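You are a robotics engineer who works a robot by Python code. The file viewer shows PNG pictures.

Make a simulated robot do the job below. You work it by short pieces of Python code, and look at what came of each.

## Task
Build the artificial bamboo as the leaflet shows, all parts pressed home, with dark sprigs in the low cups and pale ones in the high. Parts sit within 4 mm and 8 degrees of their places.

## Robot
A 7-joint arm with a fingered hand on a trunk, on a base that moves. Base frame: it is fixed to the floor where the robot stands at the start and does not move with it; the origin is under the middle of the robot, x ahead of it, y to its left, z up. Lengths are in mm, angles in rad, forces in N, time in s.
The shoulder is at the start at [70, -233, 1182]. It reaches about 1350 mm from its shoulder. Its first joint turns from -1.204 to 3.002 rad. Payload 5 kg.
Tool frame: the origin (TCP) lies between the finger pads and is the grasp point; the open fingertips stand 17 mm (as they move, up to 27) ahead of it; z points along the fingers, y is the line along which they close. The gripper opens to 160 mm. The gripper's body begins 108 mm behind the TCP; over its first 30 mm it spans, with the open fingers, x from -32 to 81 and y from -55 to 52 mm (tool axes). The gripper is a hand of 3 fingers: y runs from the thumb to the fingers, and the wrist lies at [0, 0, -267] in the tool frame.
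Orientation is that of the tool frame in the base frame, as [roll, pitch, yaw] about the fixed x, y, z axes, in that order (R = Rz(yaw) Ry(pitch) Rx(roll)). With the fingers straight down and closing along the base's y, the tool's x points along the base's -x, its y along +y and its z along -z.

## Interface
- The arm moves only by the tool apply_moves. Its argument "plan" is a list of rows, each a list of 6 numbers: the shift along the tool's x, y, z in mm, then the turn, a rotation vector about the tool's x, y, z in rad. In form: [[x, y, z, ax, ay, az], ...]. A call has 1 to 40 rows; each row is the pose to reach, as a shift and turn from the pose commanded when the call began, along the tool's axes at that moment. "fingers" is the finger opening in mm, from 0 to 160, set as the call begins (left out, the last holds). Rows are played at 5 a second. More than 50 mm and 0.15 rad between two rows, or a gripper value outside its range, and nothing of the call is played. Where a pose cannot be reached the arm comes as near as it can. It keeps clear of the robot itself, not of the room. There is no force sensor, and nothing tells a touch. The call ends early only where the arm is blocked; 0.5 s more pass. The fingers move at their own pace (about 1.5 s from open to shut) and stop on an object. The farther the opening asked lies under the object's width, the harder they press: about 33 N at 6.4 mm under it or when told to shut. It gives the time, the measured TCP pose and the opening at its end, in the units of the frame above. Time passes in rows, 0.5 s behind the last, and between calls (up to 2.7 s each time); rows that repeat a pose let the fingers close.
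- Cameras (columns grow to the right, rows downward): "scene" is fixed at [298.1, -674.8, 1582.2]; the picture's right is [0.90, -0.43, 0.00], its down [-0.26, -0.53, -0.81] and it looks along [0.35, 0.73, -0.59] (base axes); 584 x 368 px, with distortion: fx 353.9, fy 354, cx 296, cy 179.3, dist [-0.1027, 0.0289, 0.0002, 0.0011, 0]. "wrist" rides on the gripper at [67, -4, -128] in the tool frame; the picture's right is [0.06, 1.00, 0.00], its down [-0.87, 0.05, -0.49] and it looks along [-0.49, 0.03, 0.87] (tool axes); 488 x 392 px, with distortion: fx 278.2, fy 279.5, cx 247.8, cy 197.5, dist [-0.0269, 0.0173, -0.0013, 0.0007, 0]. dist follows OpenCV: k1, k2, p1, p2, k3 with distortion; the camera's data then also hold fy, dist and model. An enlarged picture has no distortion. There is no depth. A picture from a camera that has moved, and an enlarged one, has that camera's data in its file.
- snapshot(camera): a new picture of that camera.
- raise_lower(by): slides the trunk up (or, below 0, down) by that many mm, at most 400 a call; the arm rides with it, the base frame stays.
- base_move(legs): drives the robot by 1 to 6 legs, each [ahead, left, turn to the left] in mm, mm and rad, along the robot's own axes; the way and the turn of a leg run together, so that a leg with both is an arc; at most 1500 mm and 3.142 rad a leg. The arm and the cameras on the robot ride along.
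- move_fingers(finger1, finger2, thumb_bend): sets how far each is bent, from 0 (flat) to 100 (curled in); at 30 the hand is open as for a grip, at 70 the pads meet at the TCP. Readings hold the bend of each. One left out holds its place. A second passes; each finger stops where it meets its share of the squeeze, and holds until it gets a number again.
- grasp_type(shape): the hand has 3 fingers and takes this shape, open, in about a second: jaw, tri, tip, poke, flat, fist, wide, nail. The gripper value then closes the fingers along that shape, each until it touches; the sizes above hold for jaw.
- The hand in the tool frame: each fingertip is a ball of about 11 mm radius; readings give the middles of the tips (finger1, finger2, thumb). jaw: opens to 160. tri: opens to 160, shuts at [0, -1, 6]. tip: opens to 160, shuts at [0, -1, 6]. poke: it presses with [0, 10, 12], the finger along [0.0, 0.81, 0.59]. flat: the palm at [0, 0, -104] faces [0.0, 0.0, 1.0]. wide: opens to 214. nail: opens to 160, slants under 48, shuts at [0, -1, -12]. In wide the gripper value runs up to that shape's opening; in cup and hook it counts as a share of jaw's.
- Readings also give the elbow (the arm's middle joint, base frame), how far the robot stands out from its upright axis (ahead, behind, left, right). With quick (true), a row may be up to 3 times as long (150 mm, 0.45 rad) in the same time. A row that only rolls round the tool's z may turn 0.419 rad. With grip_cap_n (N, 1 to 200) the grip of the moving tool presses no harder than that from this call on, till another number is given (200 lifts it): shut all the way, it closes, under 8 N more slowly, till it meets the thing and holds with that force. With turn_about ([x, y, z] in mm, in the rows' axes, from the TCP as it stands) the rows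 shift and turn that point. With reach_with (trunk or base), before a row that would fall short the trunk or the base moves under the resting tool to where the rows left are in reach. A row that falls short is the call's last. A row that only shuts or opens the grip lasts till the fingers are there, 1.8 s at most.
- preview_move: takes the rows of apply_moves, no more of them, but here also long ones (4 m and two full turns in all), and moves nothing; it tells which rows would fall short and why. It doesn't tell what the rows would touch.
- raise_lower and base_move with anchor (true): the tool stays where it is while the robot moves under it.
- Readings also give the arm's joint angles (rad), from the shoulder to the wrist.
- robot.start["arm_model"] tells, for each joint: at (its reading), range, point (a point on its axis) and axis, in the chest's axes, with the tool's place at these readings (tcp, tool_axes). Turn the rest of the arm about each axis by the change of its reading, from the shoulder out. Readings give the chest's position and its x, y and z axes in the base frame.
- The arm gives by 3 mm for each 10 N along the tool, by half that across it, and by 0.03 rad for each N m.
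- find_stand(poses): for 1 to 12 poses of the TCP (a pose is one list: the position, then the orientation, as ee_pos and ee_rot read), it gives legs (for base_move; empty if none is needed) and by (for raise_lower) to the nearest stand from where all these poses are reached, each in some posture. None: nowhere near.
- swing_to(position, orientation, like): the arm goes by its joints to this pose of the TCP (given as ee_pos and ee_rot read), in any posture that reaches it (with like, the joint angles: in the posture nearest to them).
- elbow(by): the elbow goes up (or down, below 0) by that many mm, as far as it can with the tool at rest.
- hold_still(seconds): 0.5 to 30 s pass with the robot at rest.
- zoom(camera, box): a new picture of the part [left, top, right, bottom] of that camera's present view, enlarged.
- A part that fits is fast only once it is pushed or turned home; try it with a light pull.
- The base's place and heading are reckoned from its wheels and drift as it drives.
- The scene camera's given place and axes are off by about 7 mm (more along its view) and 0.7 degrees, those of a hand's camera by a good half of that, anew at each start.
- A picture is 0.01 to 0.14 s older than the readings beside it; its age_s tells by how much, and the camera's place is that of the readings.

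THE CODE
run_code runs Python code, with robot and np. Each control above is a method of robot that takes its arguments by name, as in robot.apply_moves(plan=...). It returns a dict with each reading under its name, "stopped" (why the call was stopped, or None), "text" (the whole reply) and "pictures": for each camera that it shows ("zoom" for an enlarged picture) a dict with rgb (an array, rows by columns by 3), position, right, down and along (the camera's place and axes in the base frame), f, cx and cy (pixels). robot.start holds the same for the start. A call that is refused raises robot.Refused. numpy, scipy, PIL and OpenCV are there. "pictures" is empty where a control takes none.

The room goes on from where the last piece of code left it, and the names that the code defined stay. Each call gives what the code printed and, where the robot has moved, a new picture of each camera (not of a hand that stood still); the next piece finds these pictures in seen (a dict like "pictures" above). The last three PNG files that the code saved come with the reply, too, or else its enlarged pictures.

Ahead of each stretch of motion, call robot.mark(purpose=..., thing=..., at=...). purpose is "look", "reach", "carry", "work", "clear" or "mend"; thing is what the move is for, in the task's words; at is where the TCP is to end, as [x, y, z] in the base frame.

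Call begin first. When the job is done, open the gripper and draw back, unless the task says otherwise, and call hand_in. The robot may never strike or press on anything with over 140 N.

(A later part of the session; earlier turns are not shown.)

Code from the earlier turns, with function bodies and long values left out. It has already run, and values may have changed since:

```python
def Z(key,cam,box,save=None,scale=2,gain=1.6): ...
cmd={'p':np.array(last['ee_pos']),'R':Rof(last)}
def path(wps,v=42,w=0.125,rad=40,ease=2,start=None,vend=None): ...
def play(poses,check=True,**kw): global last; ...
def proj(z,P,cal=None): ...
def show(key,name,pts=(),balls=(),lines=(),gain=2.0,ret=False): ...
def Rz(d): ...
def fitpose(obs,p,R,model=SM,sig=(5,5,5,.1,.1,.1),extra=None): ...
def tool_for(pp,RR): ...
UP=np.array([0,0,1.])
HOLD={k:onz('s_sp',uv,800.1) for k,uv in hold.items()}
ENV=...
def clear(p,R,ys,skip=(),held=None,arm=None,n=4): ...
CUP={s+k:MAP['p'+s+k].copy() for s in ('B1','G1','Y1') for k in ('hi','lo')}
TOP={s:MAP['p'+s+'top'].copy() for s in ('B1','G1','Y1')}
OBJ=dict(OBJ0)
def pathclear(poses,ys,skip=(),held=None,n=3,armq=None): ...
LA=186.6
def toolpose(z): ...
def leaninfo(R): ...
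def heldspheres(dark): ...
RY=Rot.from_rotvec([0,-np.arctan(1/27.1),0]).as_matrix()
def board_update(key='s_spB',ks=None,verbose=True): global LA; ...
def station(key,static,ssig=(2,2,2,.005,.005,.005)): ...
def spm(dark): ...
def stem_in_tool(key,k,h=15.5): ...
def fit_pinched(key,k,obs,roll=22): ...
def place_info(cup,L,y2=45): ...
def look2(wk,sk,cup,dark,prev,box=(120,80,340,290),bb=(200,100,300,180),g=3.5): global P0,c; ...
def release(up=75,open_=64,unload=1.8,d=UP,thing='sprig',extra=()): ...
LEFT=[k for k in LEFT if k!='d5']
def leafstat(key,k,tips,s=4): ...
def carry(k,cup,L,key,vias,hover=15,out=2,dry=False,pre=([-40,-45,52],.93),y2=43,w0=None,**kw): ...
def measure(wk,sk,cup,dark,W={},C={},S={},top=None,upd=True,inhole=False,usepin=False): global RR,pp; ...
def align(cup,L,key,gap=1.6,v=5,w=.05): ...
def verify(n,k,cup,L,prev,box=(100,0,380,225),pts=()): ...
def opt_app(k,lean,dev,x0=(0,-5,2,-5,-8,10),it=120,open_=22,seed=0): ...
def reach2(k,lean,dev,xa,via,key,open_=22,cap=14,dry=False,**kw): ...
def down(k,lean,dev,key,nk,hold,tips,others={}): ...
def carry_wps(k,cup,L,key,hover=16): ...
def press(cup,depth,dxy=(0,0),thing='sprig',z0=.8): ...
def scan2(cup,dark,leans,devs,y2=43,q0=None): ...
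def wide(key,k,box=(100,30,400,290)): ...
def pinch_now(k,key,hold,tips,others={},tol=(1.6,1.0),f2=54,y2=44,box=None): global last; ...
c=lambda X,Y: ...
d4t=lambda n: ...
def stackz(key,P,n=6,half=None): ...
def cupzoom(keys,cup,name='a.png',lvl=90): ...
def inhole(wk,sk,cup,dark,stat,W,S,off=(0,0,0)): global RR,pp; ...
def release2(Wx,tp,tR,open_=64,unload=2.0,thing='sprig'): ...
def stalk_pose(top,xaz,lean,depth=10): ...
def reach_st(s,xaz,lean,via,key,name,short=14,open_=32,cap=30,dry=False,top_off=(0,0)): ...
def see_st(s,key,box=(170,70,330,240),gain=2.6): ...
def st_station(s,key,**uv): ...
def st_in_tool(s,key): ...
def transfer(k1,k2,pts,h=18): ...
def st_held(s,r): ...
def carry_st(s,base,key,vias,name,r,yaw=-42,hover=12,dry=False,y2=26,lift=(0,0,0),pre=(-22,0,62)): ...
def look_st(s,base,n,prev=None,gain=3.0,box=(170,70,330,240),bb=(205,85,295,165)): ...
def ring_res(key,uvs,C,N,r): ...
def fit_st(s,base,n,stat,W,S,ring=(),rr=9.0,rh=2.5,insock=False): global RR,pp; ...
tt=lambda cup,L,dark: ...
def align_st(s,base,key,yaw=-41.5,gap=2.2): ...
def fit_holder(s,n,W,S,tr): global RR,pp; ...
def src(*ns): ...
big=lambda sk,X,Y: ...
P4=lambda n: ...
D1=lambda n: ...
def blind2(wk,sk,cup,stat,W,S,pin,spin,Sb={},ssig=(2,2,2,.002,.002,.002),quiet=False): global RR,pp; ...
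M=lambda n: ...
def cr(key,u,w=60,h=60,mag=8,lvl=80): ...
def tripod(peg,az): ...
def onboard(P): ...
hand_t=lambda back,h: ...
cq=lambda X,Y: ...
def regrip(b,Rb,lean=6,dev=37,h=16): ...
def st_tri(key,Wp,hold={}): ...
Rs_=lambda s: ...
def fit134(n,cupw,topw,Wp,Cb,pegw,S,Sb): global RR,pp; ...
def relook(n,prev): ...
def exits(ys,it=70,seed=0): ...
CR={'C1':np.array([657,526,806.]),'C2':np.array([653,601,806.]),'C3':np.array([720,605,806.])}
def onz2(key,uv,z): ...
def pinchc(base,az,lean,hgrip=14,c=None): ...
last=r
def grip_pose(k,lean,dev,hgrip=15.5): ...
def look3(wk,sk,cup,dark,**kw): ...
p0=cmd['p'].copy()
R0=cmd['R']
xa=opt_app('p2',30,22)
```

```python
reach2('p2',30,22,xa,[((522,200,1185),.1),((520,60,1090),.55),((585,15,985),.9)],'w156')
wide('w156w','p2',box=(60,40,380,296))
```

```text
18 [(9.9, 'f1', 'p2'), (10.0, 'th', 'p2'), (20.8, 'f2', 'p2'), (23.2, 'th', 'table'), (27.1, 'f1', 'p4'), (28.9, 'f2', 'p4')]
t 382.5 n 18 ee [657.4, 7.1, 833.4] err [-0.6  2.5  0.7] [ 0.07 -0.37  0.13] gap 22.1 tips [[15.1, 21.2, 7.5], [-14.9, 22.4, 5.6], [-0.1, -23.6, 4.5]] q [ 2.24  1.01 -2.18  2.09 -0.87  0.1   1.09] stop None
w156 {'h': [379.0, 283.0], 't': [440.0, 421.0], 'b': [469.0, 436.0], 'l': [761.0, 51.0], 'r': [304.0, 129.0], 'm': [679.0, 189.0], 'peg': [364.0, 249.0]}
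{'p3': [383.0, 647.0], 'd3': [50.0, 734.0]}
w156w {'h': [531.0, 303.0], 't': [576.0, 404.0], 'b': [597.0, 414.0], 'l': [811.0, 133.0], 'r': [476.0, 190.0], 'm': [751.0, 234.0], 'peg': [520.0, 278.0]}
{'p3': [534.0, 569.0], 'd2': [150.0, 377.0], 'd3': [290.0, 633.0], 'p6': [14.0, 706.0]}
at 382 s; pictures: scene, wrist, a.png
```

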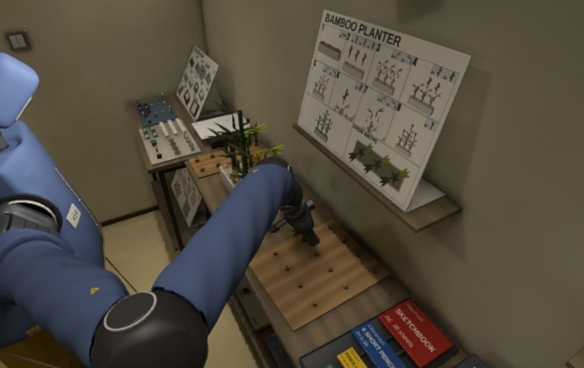

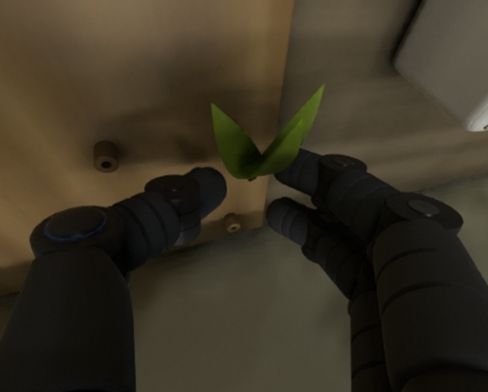

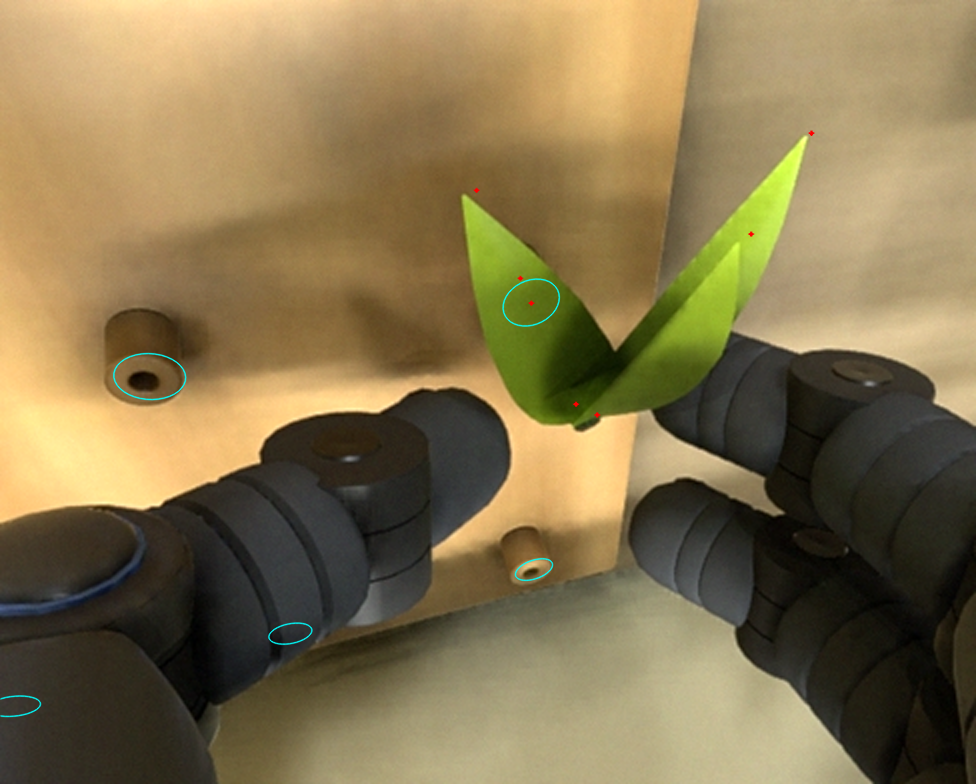

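```python
down('p2',30,22,'w156w','w157',None,{'r':(463,194),'l':(807,135),'m':(738,242)},{'d2':(143,380),'p3':(531,571)})
wide('w157w','p2',box=(60,50,380,306))
```

```text
cam [-0.12  1.2  -0.52] [-0.01 -0.02 -0.03] [-0.1, -0.0, -0.3, 0.2, 0.6, 0.1, -0.9, 0.4, 0.5, -0.6]
[ -3.28  -1.92 -11.13]
t 383.6 n 3 ee [655.6, 4.1, 822.6] err [0.9 1.4 1.1] [ 0.06 -0.41 -0.03] gap 22.1 tips [[15.1, 21.2, 7.5], [-14.9, 22.4, 5.6], [-0.1, -23.6, 4.5]] q [ 2.22  1.02 -2.18  2.1  -0.87  0.08  1.09] stop None
w157 {'h': [410.0, 358.0], 't': [476.0, 508.0], 'b': [509.0, 531.0], 'l': [831.0, 178.0], 'r': [360.0, 273.0], 'm': [766.0, 364.0], 'peg': [394.0, 322.0]}
{'p3': [405.0, 701.0]}
w157w {'h': [554.0, 327.0], 't': [602.0, 437.0], 'b': [626.0, 454.0], 'l': [863.0, 195.0], 'r': [517.0, 265.0], 'm': [815.0, 331.0], 'peg': [542.0, 300.0]}
{'p3': [550.0, 578.0], 'd2': [167.0, 410.0], 'd3': [304.0, 646.0], 'p6': [25.0, 724.0]}
at 384 s; pictures: scene, wrist, a.png
```

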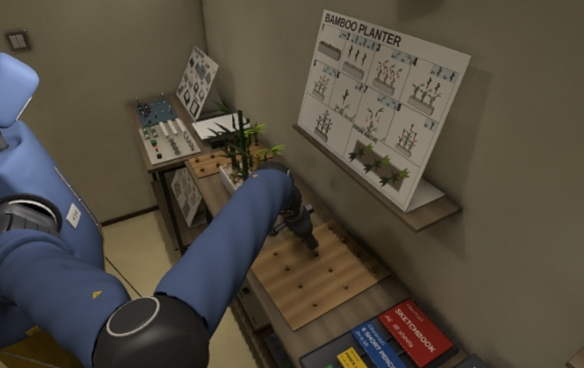

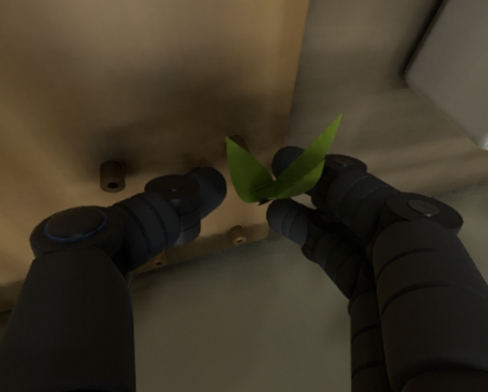

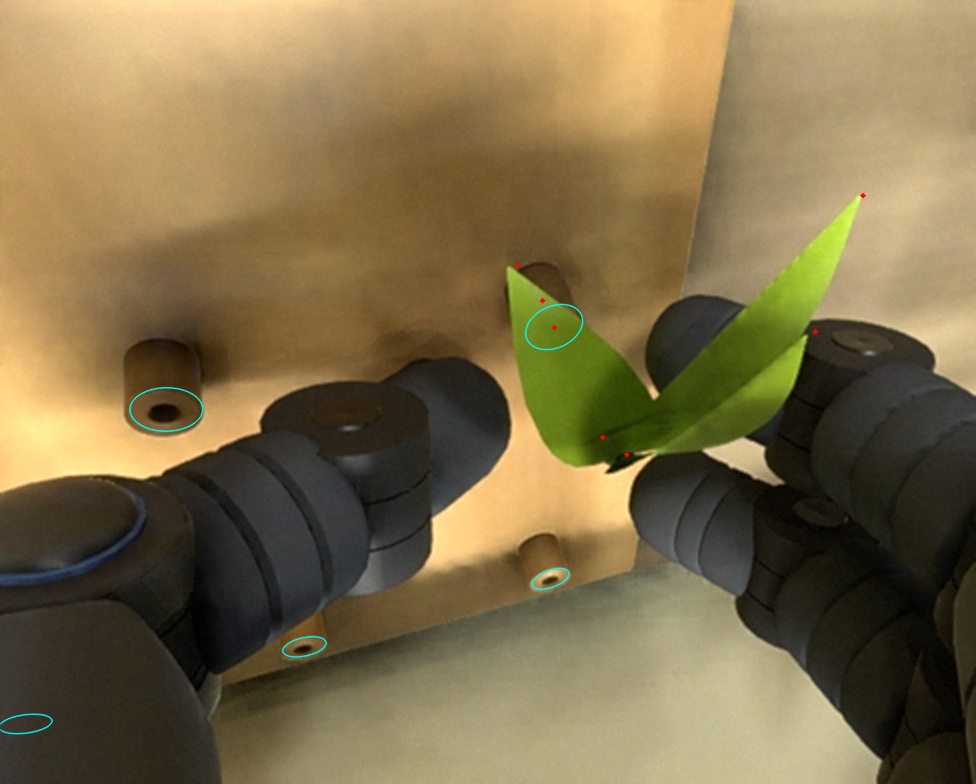

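```python
k='p2';key='w157w';H_={'d2':(164,412),'p3':(549,579),'d3':(303,648)};T_={'r':(507,266),'l':(861,195),'m':(808,334)}
station(key,[(key,HOLD[j],u,2) for j,u in H_.items()]+leafstat(key,k,T_),ssig=(1.5,1.5,1.5,.002,.002,.002))
print(stem_in_tool(key,k))
pp,RR=fitpose([(key,n,u,3) for n,u in T_.items()]+[('w156w','r',(463,194),3),('w156w','l',(807,135),3),('w156w','m',(738,242),3)],HOLD[k],Rz(LA)@RY.T,spm(False),sig=(.5,.5,.5,.06,.06,.1))
tp,tR=toolpose(key);print('stem at 15.5 in tool',tR.T@(pp+RR[:,2]*15.5-tp),pp+RR[:,2]*15.5-(HOLD[k]+Rz(LA)[:,0]*.55+UP*15.5))
```

```text
cam [-0.01  0.67 -0.13] [-0.01  0.02 -0.06] [-0.4, -0.4, -0.1, 0.2, -0.2, -0.1, 1.1, 0.2, -0.7, 0.3, 0.2, -0.1]
stem pt [ 8.18 -0.08  3.79] grip height 15.7 along pinch 0.1 across 0.7
(np.float64(0.06587638196712654), np.float64(0.7046765930269808), array([-0.78, -0.63, -0.  ]), array([-0.63,  0.78, -0.  ]))
fit [650.09   6.82 800.25] tilt [-1.95 -0.58] yaw -173.0 sd [0.36 0.43 0.43] [0.37 0.3  0.37] res [ 0.9  0.1 -0.5  0.4 -0.1  0.3  0.1 -0.1 -0.9  0.2  0.1 -0.7]
stem at 15.5 in tool [8.51 0.07 3.47] [-0.44  0.06  0.2 ]
at 384 s; pictures: none, as the robot has not moved
```

```python
pinch_now('p2','w157w',None,T_,H_,box=(100,30,400,290))
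```

```text
cam [-0.01  0.67 -0.13] [-0.01  0.02 -0.06] [-0.4, -0.4, -0.1, 0.2, -0.2, -0.1, 1.1, 0.2, -0.7, 0.3, 0.2, -0.1]
stem pt [ 8.18 -0.08  3.79] grip height 15.7 along pinch 0.1 across 0.7
[(9.3, 'f1', 'p2'), (9.4, 'th', 'p2'), (11.0, 'th', 'table')]
[71.0, 54.0, 70.0] [[15.1, 8.4, 2.7], [-14.8, 41.7, 6.9], [0.0, -11.8, 5.9]] 386.0
w157wp {'h': [455.0, 250.0], 't': [513.0, 386.0], 'b': [525.0, 414.0], 'l': [660.0, 96.0], 'r': [225.0, 278.0], 'm': [513.0, 343.0], 'peg': [441.0, 217.0]}
w157wp {'h': [462.0, 383.0], 't': [510.0, 492.0], 'b': [534.0, 510.0], 'l': [769.0, 251.0], 'r': [424.0, 321.0], 'm': [721.0, 388.0], 'peg': [450.0, 356.0]}
{'p3': [458.0, 633.0], 'd2': [75.0, 466.0], 'd3': [214.0, 701.0]}
at 386 s; pictures: scene, wrist, a.png
```

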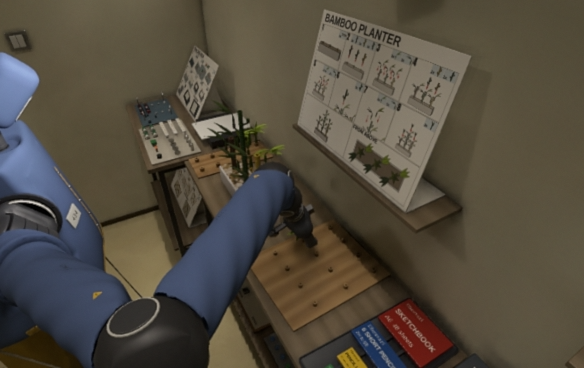

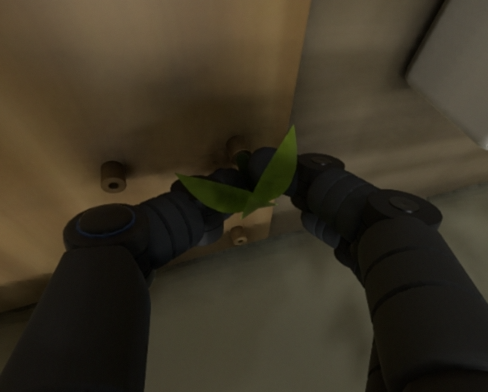

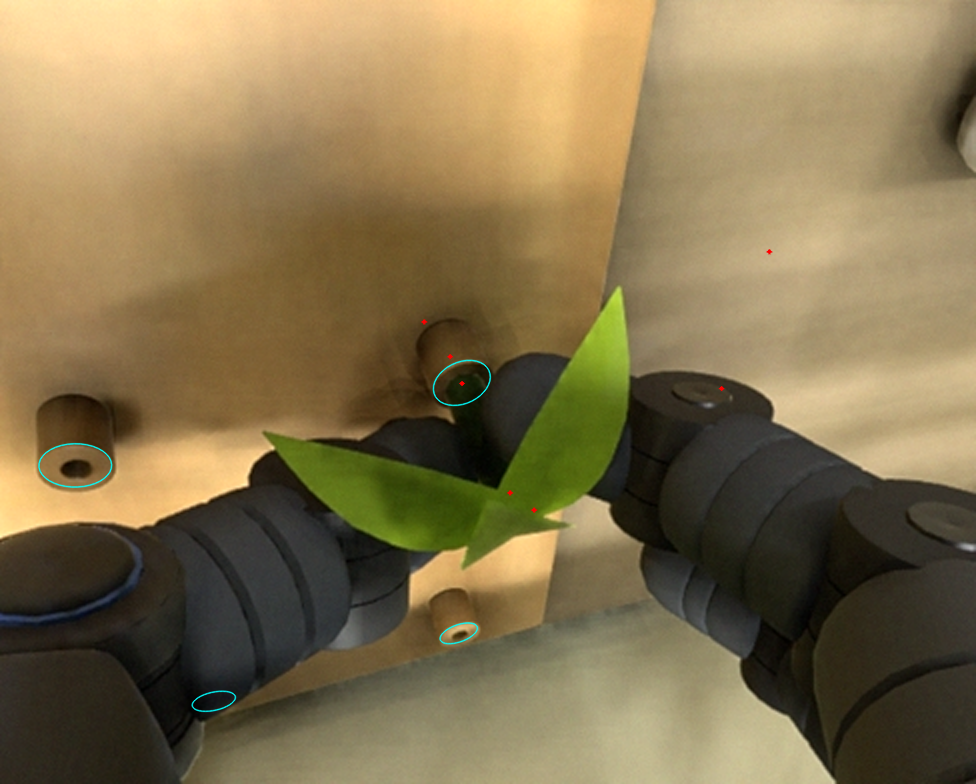

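```python
key='w157wp'
station(key,[(key,HOLD[j],u,2) for j,u in {'d2':(76,468),'p3':(460,634),'p2':(463,385)}.items()],ssig=(1.5,1.5,1.5,.002,.002,.002))
pp,RR=fit_pinched(key,'p2',[('l',(619,286),3),('r',(262,432),3),('m',(488,502),5)],roll=18)
Z('w157c','wrist',[190,120,310,240])
show('w157c','a.png',gain=5,pts=[pp+RR@v for v in spm(False).values()])
LEFT.remove('p2');OBJ['h_p2']=OBJ['h_d1']-np.r_[HOLD['d1'],0]+np.r_[HOLD['p2'],0]
place_info('G3hi',318)
print(tool_for(CUP['G3hi'],Rz(318))[0],leaninfo(toolpose(key)[1]))
carry('p2','G3hi',318,'w157wp',[((545,50,1060),.25),((545,140,1180),.6)],pre=([0,-8,55],.97),out=1.5,dry=True)
```

```text
cam [-0.03  0.41 -0.69] [ 0.01  0.01 -0.02] [0.2, -0.2, -0.5, 0.2, 0.1, -0.1]
fit [650.29   6.51 800.99] tilt [-0.68 -1.86] yaw -157.1 sd [0.57 0.61 0.81] [0.53 0.57 0.56] res [-0.2  0.2  0.4  0.  -0.2 -0.3 -0.4 -0.2  0.1]
grip pt [7.81 0.21 2.74] stem [-0.37  0.3  -0.88] line.stem 3.2
G3hi (28, 334) [ 2.55  0.18 -2.38  1.49 -1.07  1.49 -0.83] 0.0 [(5.1, 'f1', 'G3'), (5.2, 'th', 'G3'), (17.9, 'f2', 'G3'), (29.4, 'f2', 'd2'), (29.9, 'f1', 'p3')]
[ 581.66  260.04 1124.79] (30, 221)
26 [(2.7, 'held', 'G3'), (7.8, 'f2', 'p4'), (8.7, 'th', 'G3'), (11.8, 'held', 'h_p2'), (15.3, 'f1', 'G3'), (24.2, 'f2', 'G3'), (24.8, 'th', 'h_p2')]
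DRY every row is in reach
at 386 s; pictures: scene, wrist, a.png
```

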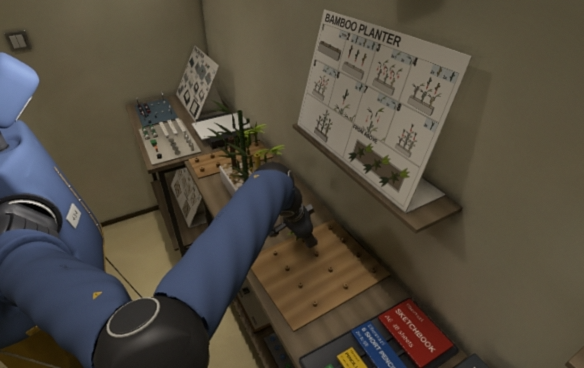

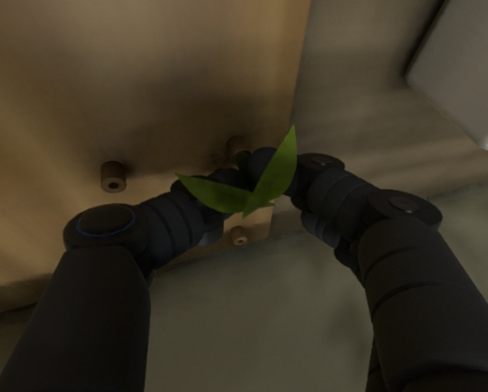

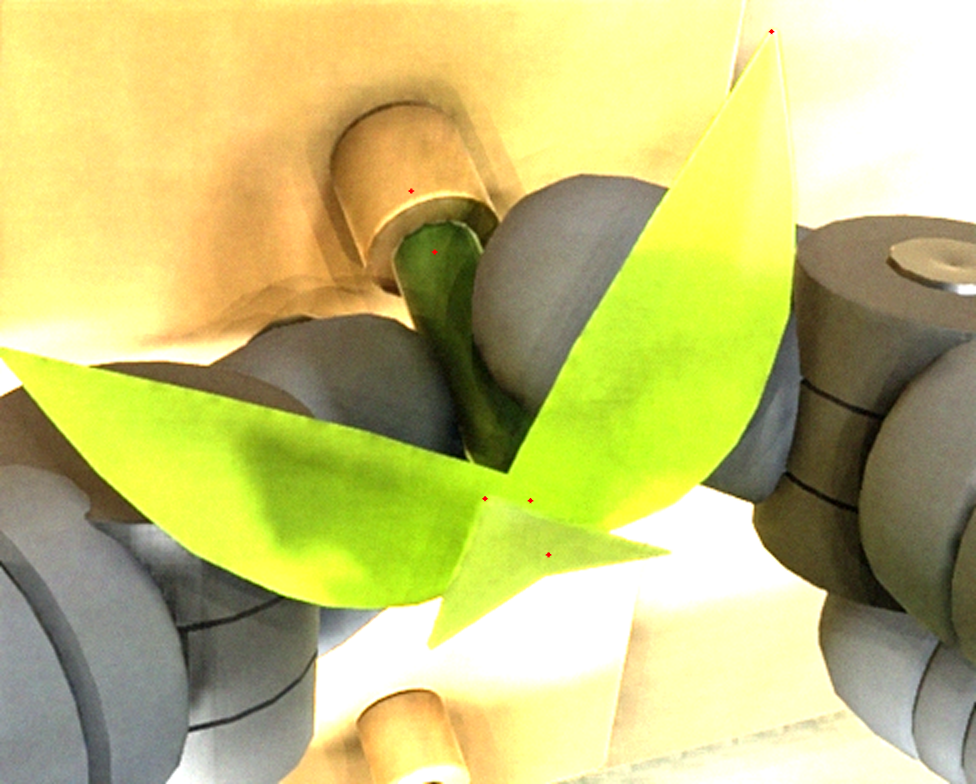

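```python
for vias in ([((620,-18,940),.05),((548,25,1065),.27),((545,140,1180),.6)],[((622,-15,945),.03),((555,20,1070),.27),((548,135,1180),.6)]):
    carry('p2','G3hi',318,'w157wp',vias,pre=([0,-8,55],.97),out=1.5,w0=2,dry=True)
w,e,Rs,tp,tR=carry_wps('p2','G3hi',318,'w157wp',hover=15)
W=list(w[:2])+[(np.array(v,float),Rs(s)) for v,s in vias]+[(e[0]+[0,-8,55],Rs(.97)),(e[0],e[1],14)]
print([x for x in pathclear(path(W,start=(tp,tR),v=15,w=.05,ease=5),(7,43,-11),skip=('p2',),held=heldspheres(False),n=60,armq=np.array(last['joint angles'])) if x[2] in ENV][:6])
```

```text
25 [(2.7, 'held', 'G3'), (8.7, 'th', 'G3'), (11.5, 'held', 'h_p2'), (15.3, 'f1', 'G3'), (24.2, 'f2', 'G3'), (24.7, 'held', 'table'), (24.7, 'th', 'h_p2')]
DRY every row is in reach
26 [(2.7, 'held', 'G3'), (8.7, 'th', 'G3'), (12.4, 'held', 'h_p2'), (15.3, 'f1', 'G3'), (24.2, 'f2', 'G3'), (25.5, 'held', 'table'), (25.5, 'th', 'h_p2')]
DRY every row is in reach
[(3.3, 'held', 'table'), (15.0, 'th', 'table'), (18.7, 'f1', 'table'), (35.2, 'arm', 'leaflet'), (35.2, 'palm', 'leaflet'), (38.1, 'f2', 'table')]
at 386 s; pictures: scene, wrist
```

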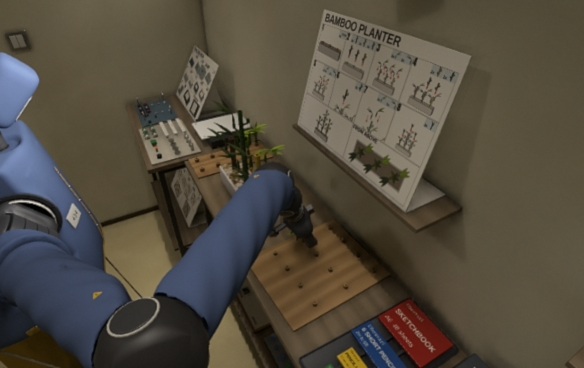

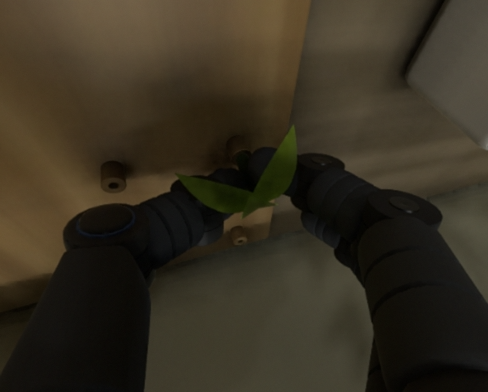

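```python
carry('p2','G3hi',318,'w157wp',[((620,-18,940),.05),((548,25,1065),.27),((545,140,1180),.6)],pre=([0,-8,55],.97),out=1.5,w0=2)
look2('w158','s158','G3hi',False,'w157wp')
```

```text
25 [(2.7, 'held', 'G3'), (8.7, 'th', 'G3'), (11.5, 'held', 'h_p2'), (15.3, 'f1', 'G3'), (24.2, 'f2', 'G3'), (24.7, 'held', 'table'), (24.7, 'th', 'h_p2')]
t 391.4 n 25 ee [580.6, 258.5, 1141.3] err [-0.6  1.2  1.2] [-0.11 -0.36 -0.15] gap 9.8 tips [[14.6, 9.7, 3.6], [-14.8, 41.7, 6.9], [0.4, -8.6, 4.8]] q [ 2.61  0.18 -2.43  1.52 -0.86  1.52 -0.65] stop None
pred peg-cup [-1.73 -1.45  7.69] [-0.42  0.35]
scene crop: cup [455. 802.] {'h': [417.0, 593.0], 't': [378.0, 186.0], 'b': [485.0, 44.0], 'peg': [427.0, 704.0]}
wrist {'h': [533.0, 293.0], 't': [587.0, 435.0], 'b': [598.0, 465.0], 'l': [724.0, 168.0], 'r': [284.0, 348.0], 'm': [562.0, 433.0], 'peg': [520.0, 259.0]} close: peg [373. 481.] cup [304. 406.]
at 391 s; pictures: scene, wrist, a.png, b.png, c.png
```

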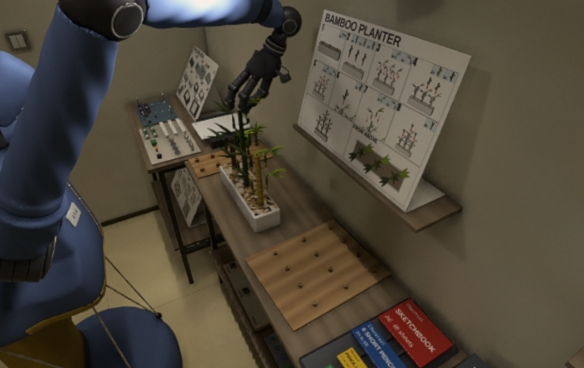

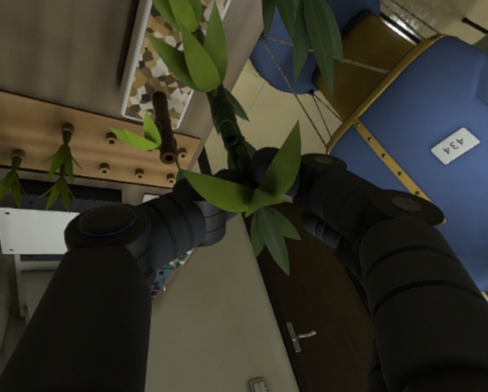

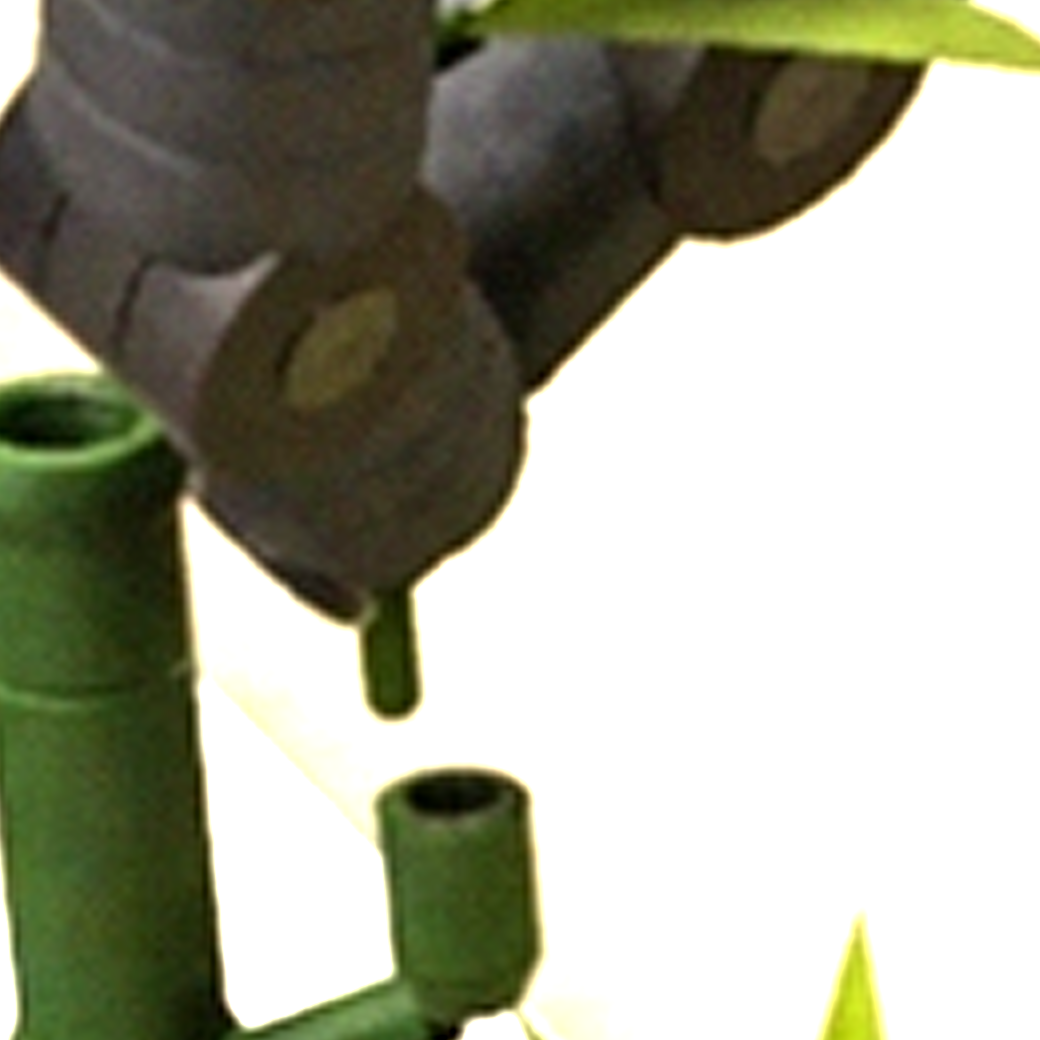

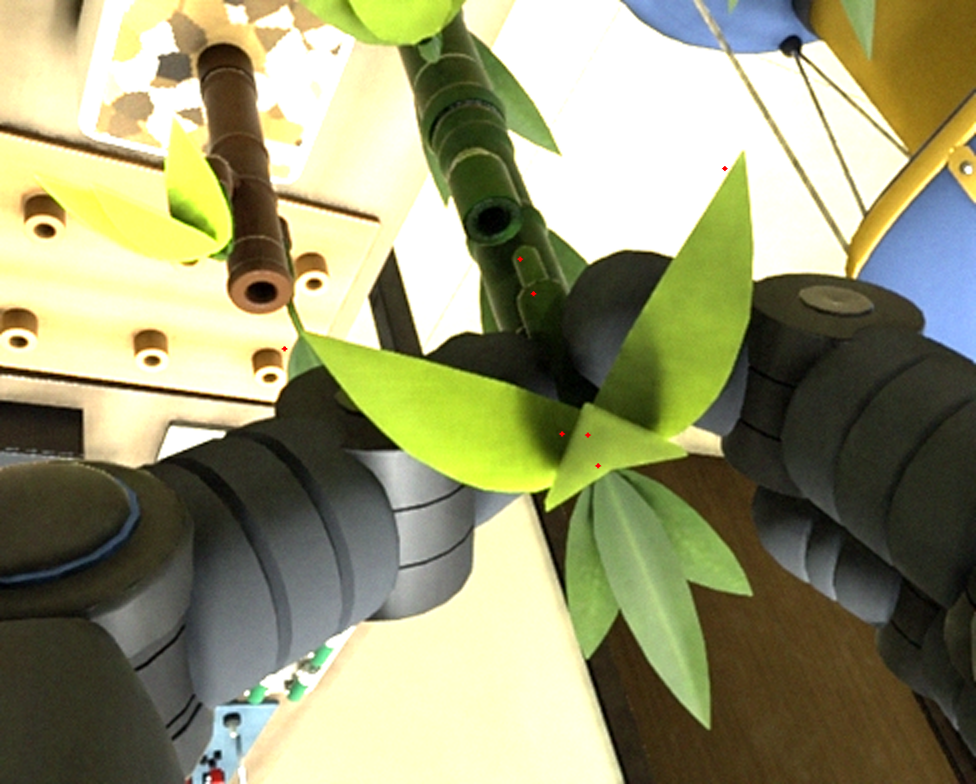

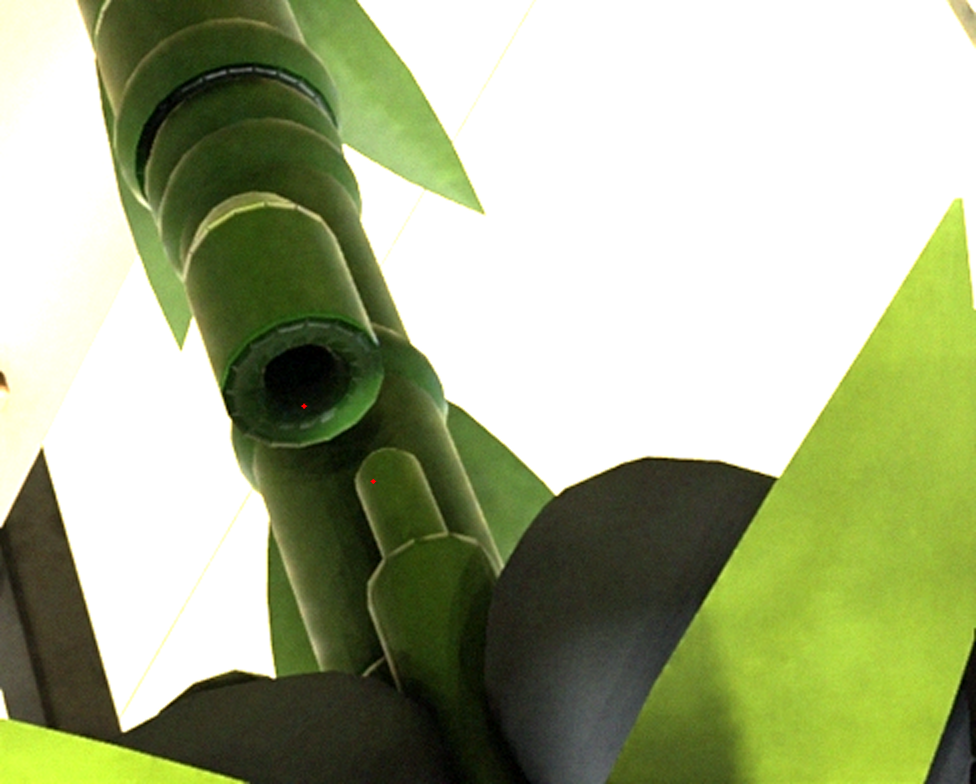

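```python
measure('w158','s158','G3hi',False,W={'l':(744,150),'r':(299,332),'m':(586,403)},C={'cup':(303,382),'peg':(388,477),'h':(435,582)},S={'cup':(454,797),'peg':(394,705),'top':(62,417)})
print(np.degrees(RR[:2,2]),np.degrees(np.arctan2(RR[1,0],RR[0,0])))
print('B1 top',proj('w158',TOP['B1']))
e=tool_for(CUP['G3hi']+UP*(7.6+1.9),Rz(318));print(clear(e[0],e[1],(9,42,-11),skip=('p2',),n=4))
Z('w158k','wrist',[0,110,130,214]);show('w158k','a.png',gain=2.2,pts=list(CR.values()))
```

```text
cup tri [ 0.22 -0.86  0.05] [0.78 0.78]
top moved [-0.2   0.03 -0.05]
cam [-0.11  1.24  0.87] [ 0.02  0.01 -0.01] [-0.0, 0.1]
fit [ 579.32  253.47 1120.1 ] tilt [-0.3  -0.46] yaw -42.5 sd [0.13 0.16 0.17] [0.33 0.31 0.48] res [-1.7  0.7  2.1 -0.4 -0.1 -0.   0.9  0.4 -2.4 -4.1 -1.  -2.2]
peg-cup [-3.65 -0.38  7.68] base-cup [-3.69 -0.44 15.28] grip h 15.3
peg [ 579.42  253.58 1112.18] [0.16 0.16] cup [ 583.01  253.91 1104.82] [0. 0.] d [-3.59 -0.32  7.35]
[-0.3  -0.46] -42.48139444027542
B1 top [260.96 292.39]
[(8.1, 'th', 'G3'), (12.5, 'f1', 'G3'), (19.7, 'f2', 'G3'), (33.6, 'f2', 'd2')]
at 391 s; pictures: a.png
```

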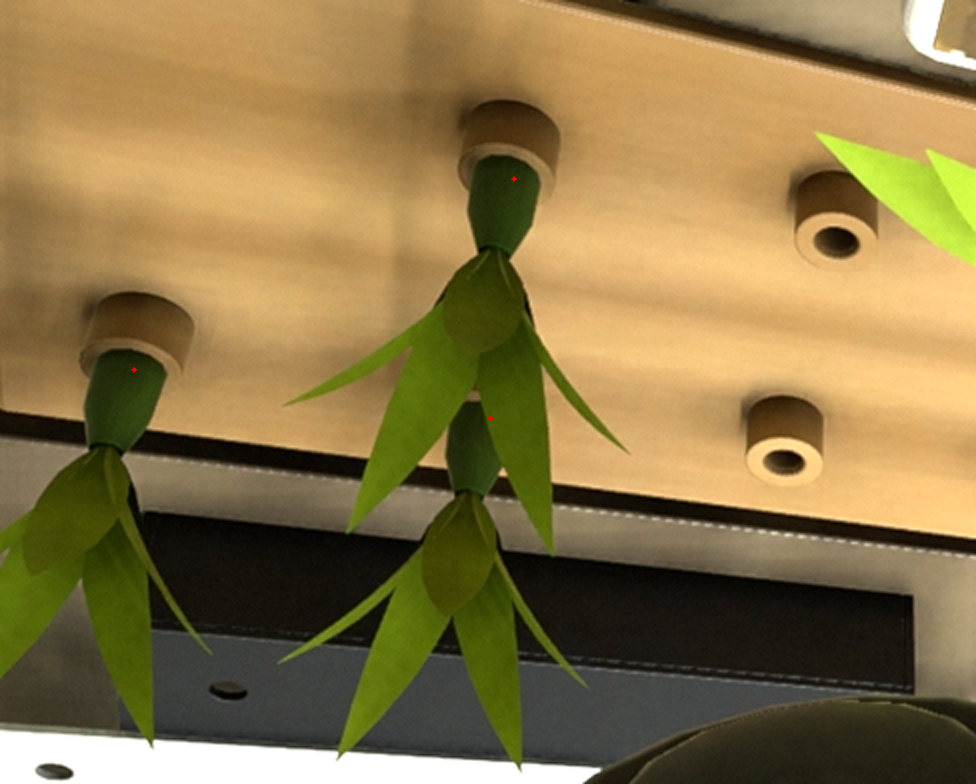

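```python
align('G3hi',318,'w158',gap=2.1)
look2('w159','s159','G3hi',False,'w158')
```

```text
move [ 3.75  0.62 -5.63] [-0.46  0.3   0.48]
t 392.4 n 3 ee [585.9, 259.1, 1135.9] err [1.  1.2 1.4] [ 0.02 -0.45 -0.28] gap 9.8 tips [[14.6, 9.7, 3.6], [-14.8, 41.7, 6.9], [0.4, -8.6, 4.8]] q [ 2.6   0.16 -2.45  1.51 -0.85  1.53 -0.67] stop None
pred peg-cup [ 2.36 -0.13  2.7 ] [-0.12 -0.13]
scene crop: cup [455. 801.] {'h': [479.0, 645.0], 't': [444.0, 242.0], 'b': [553.0, 102.0], 'peg': [488.0, 756.0]}
wrist {'h': [540.0, 291.0], 't': [595.0, 428.0], 'b': [607.0, 457.0], 'l': [737.0, 153.0], 'r': [307.0, 330.0], 'm': [586.0, 403.0], 'peg': [526.0, 257.0]} close: peg [390. 478.] cup [409. 459.]
at 392 s; pictures: scene, wrist, a.png, b.png, c.png
```

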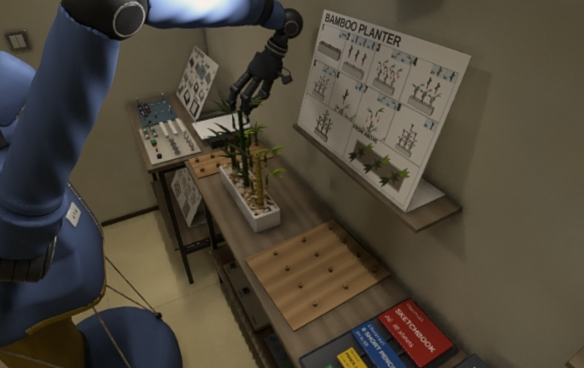

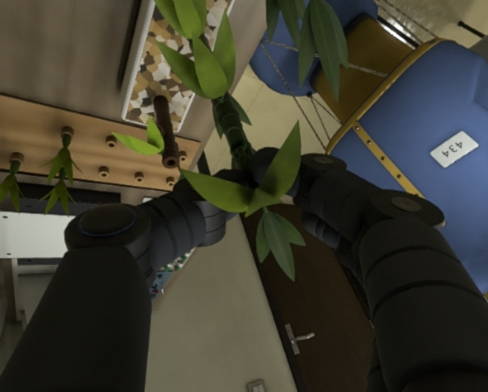

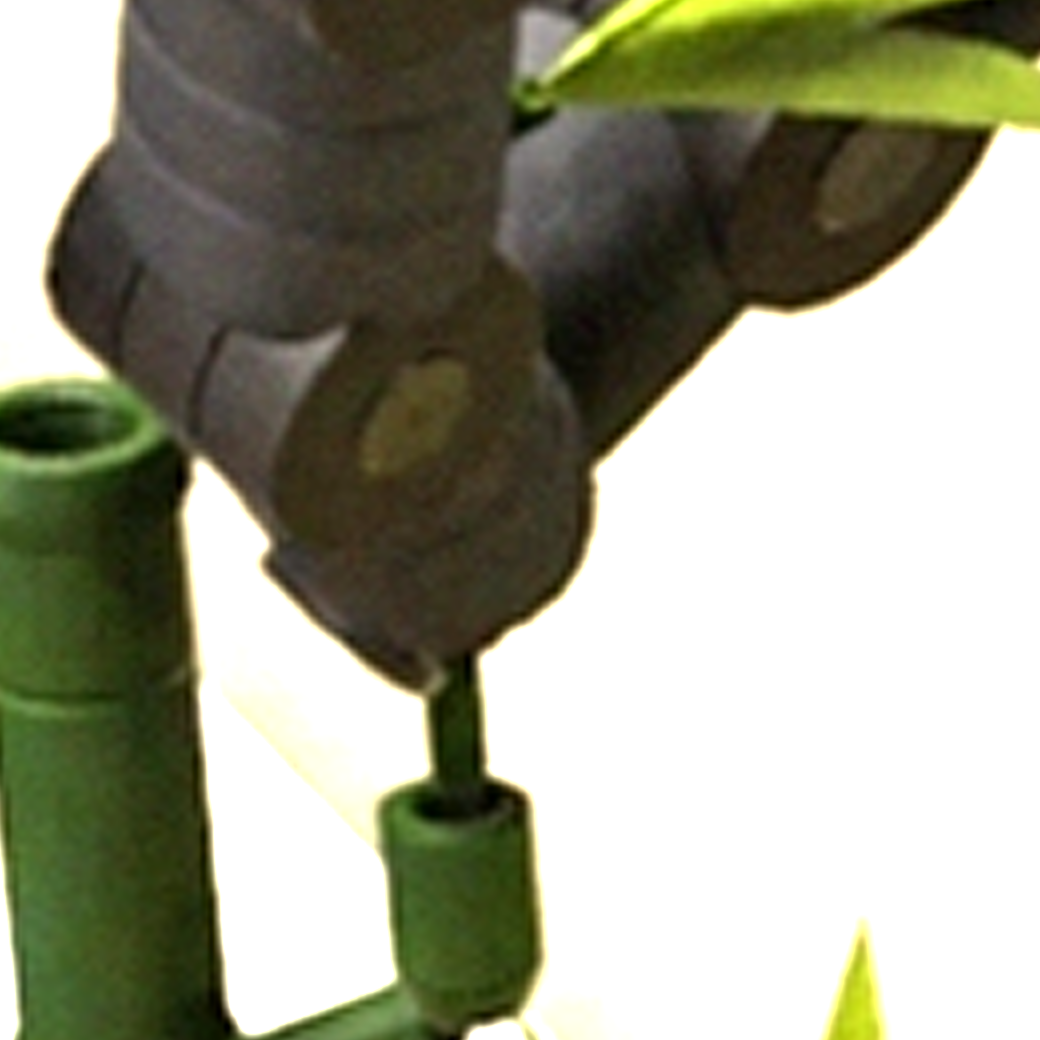

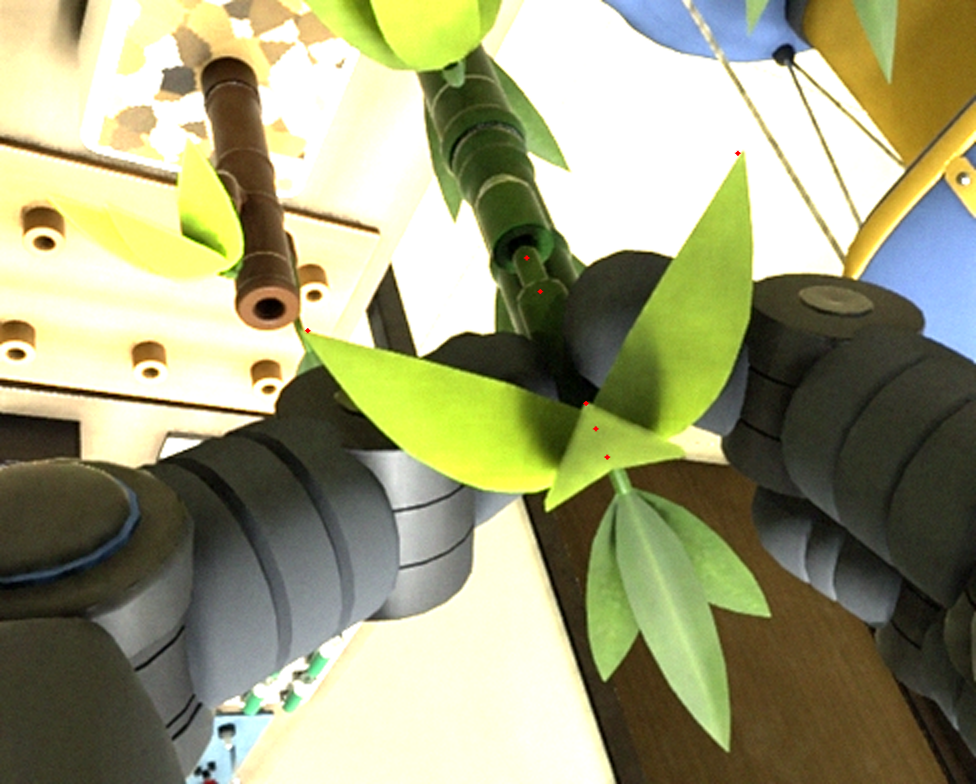

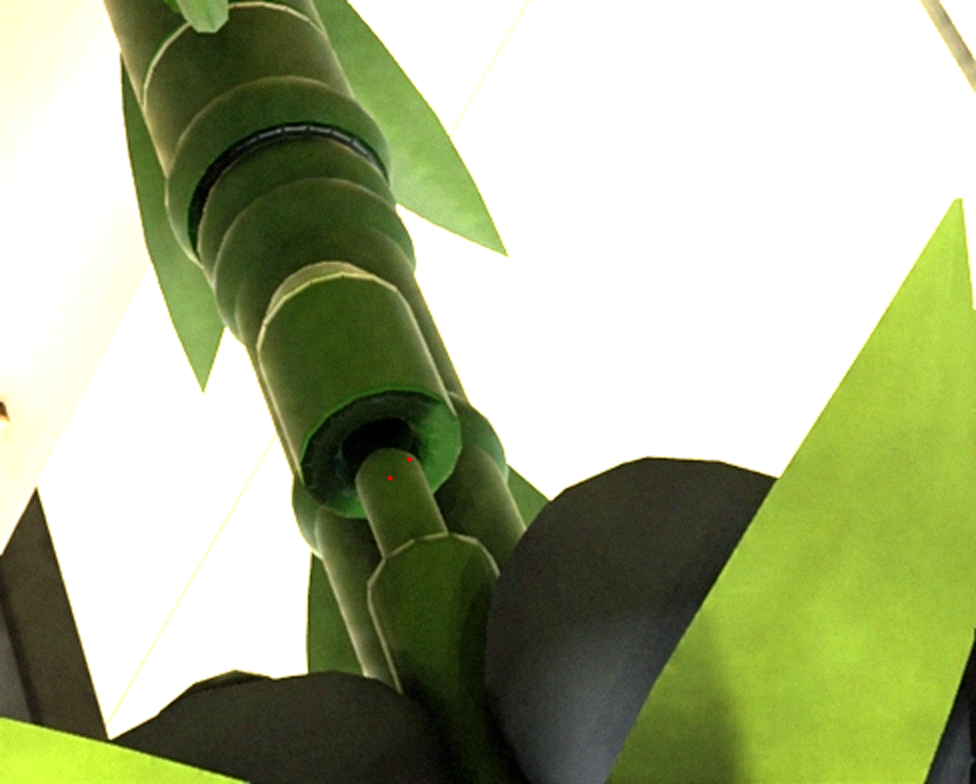

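```python
measure('w159','s159','G3hi',False,W={'l':(744,150),'r':(299,332),'m':(586,403)},C={'cup':(381,455),'peg':(388,477),'h':(435,582)},S={'cup':(455,802),'peg':(461,777)},upd=False)
off=pp+RR@[0,0,-7.6]-CUP['G3hi'];print(off)
if np.linalg.norm(off[:2])<.9:
    press('G3hi',(pp-CUP['G3hi'])[2]+3.6,-off[:2]*.9,thing='pale sprig',z0=.6)
    look2('w160','s160','G3hi',False,'w159')
```

```text
cam [-1.45  0.57  1.43] [0.02 0.03 0.01] [0.1, 0.1]
fit [ 583.25  253.67 1114.73] tilt [-0.16 -0.07] yaw -42.0 sd [0.13 0.15 0.17] [0.34 0.31 0.48] res [-2.4  1.3  3.1 -0.5 -0.3 -0.4  0.9 -0.1 -2.5 -4.4 -1.3 -3. ]
peg-cup [ 0.26 -0.23  2.31] base-cup [ 0.24 -0.24  9.91] grip h 16.3
peg [ 583.32  253.75 1106.71] [0.25 0.25] cup [ 583.01  253.92 1104.78] [0.01 0.01] d [ 0.32 -0.17  1.93]
[ 0.26 -0.23  2.31]
t 393.9 n 7 ee [585.1, 258.2, 1124.1] err [0.4 0.1 3.1] [ 0.02 -0.45 -0.28] gap 9.7 tips [[14.6, 9.7, 3.6], [-14.8, 41.7, 6.9], [0.4, -8.6, 4.8]] q [ 2.59  0.17 -2.43  1.52 -0.85  1.5  -0.66] stop None
pred peg-cup [-1.21 -0.93 -8.68] [-0.18 -0.02]
scene crop: cup [455. 801.] {'h': [443.0, 827.0], 't': [407.0, 428.0], 'b': [515.0, 291.0], 'peg': [452.0, 936.0]}
wrist {'h': [540.0, 290.0], 't': [595.0, 427.0], 'b': [606.0, 455.0], 'l': [734.0, 155.0], 'r': [311.0, 330.0], 'm': [585.0, 401.0], 'peg': [526.0, 257.0]} close: peg [390. 477.] cup [404. 584.]
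at 394 s; pictures: scene, wrist, a.png, b.png, c.png
```

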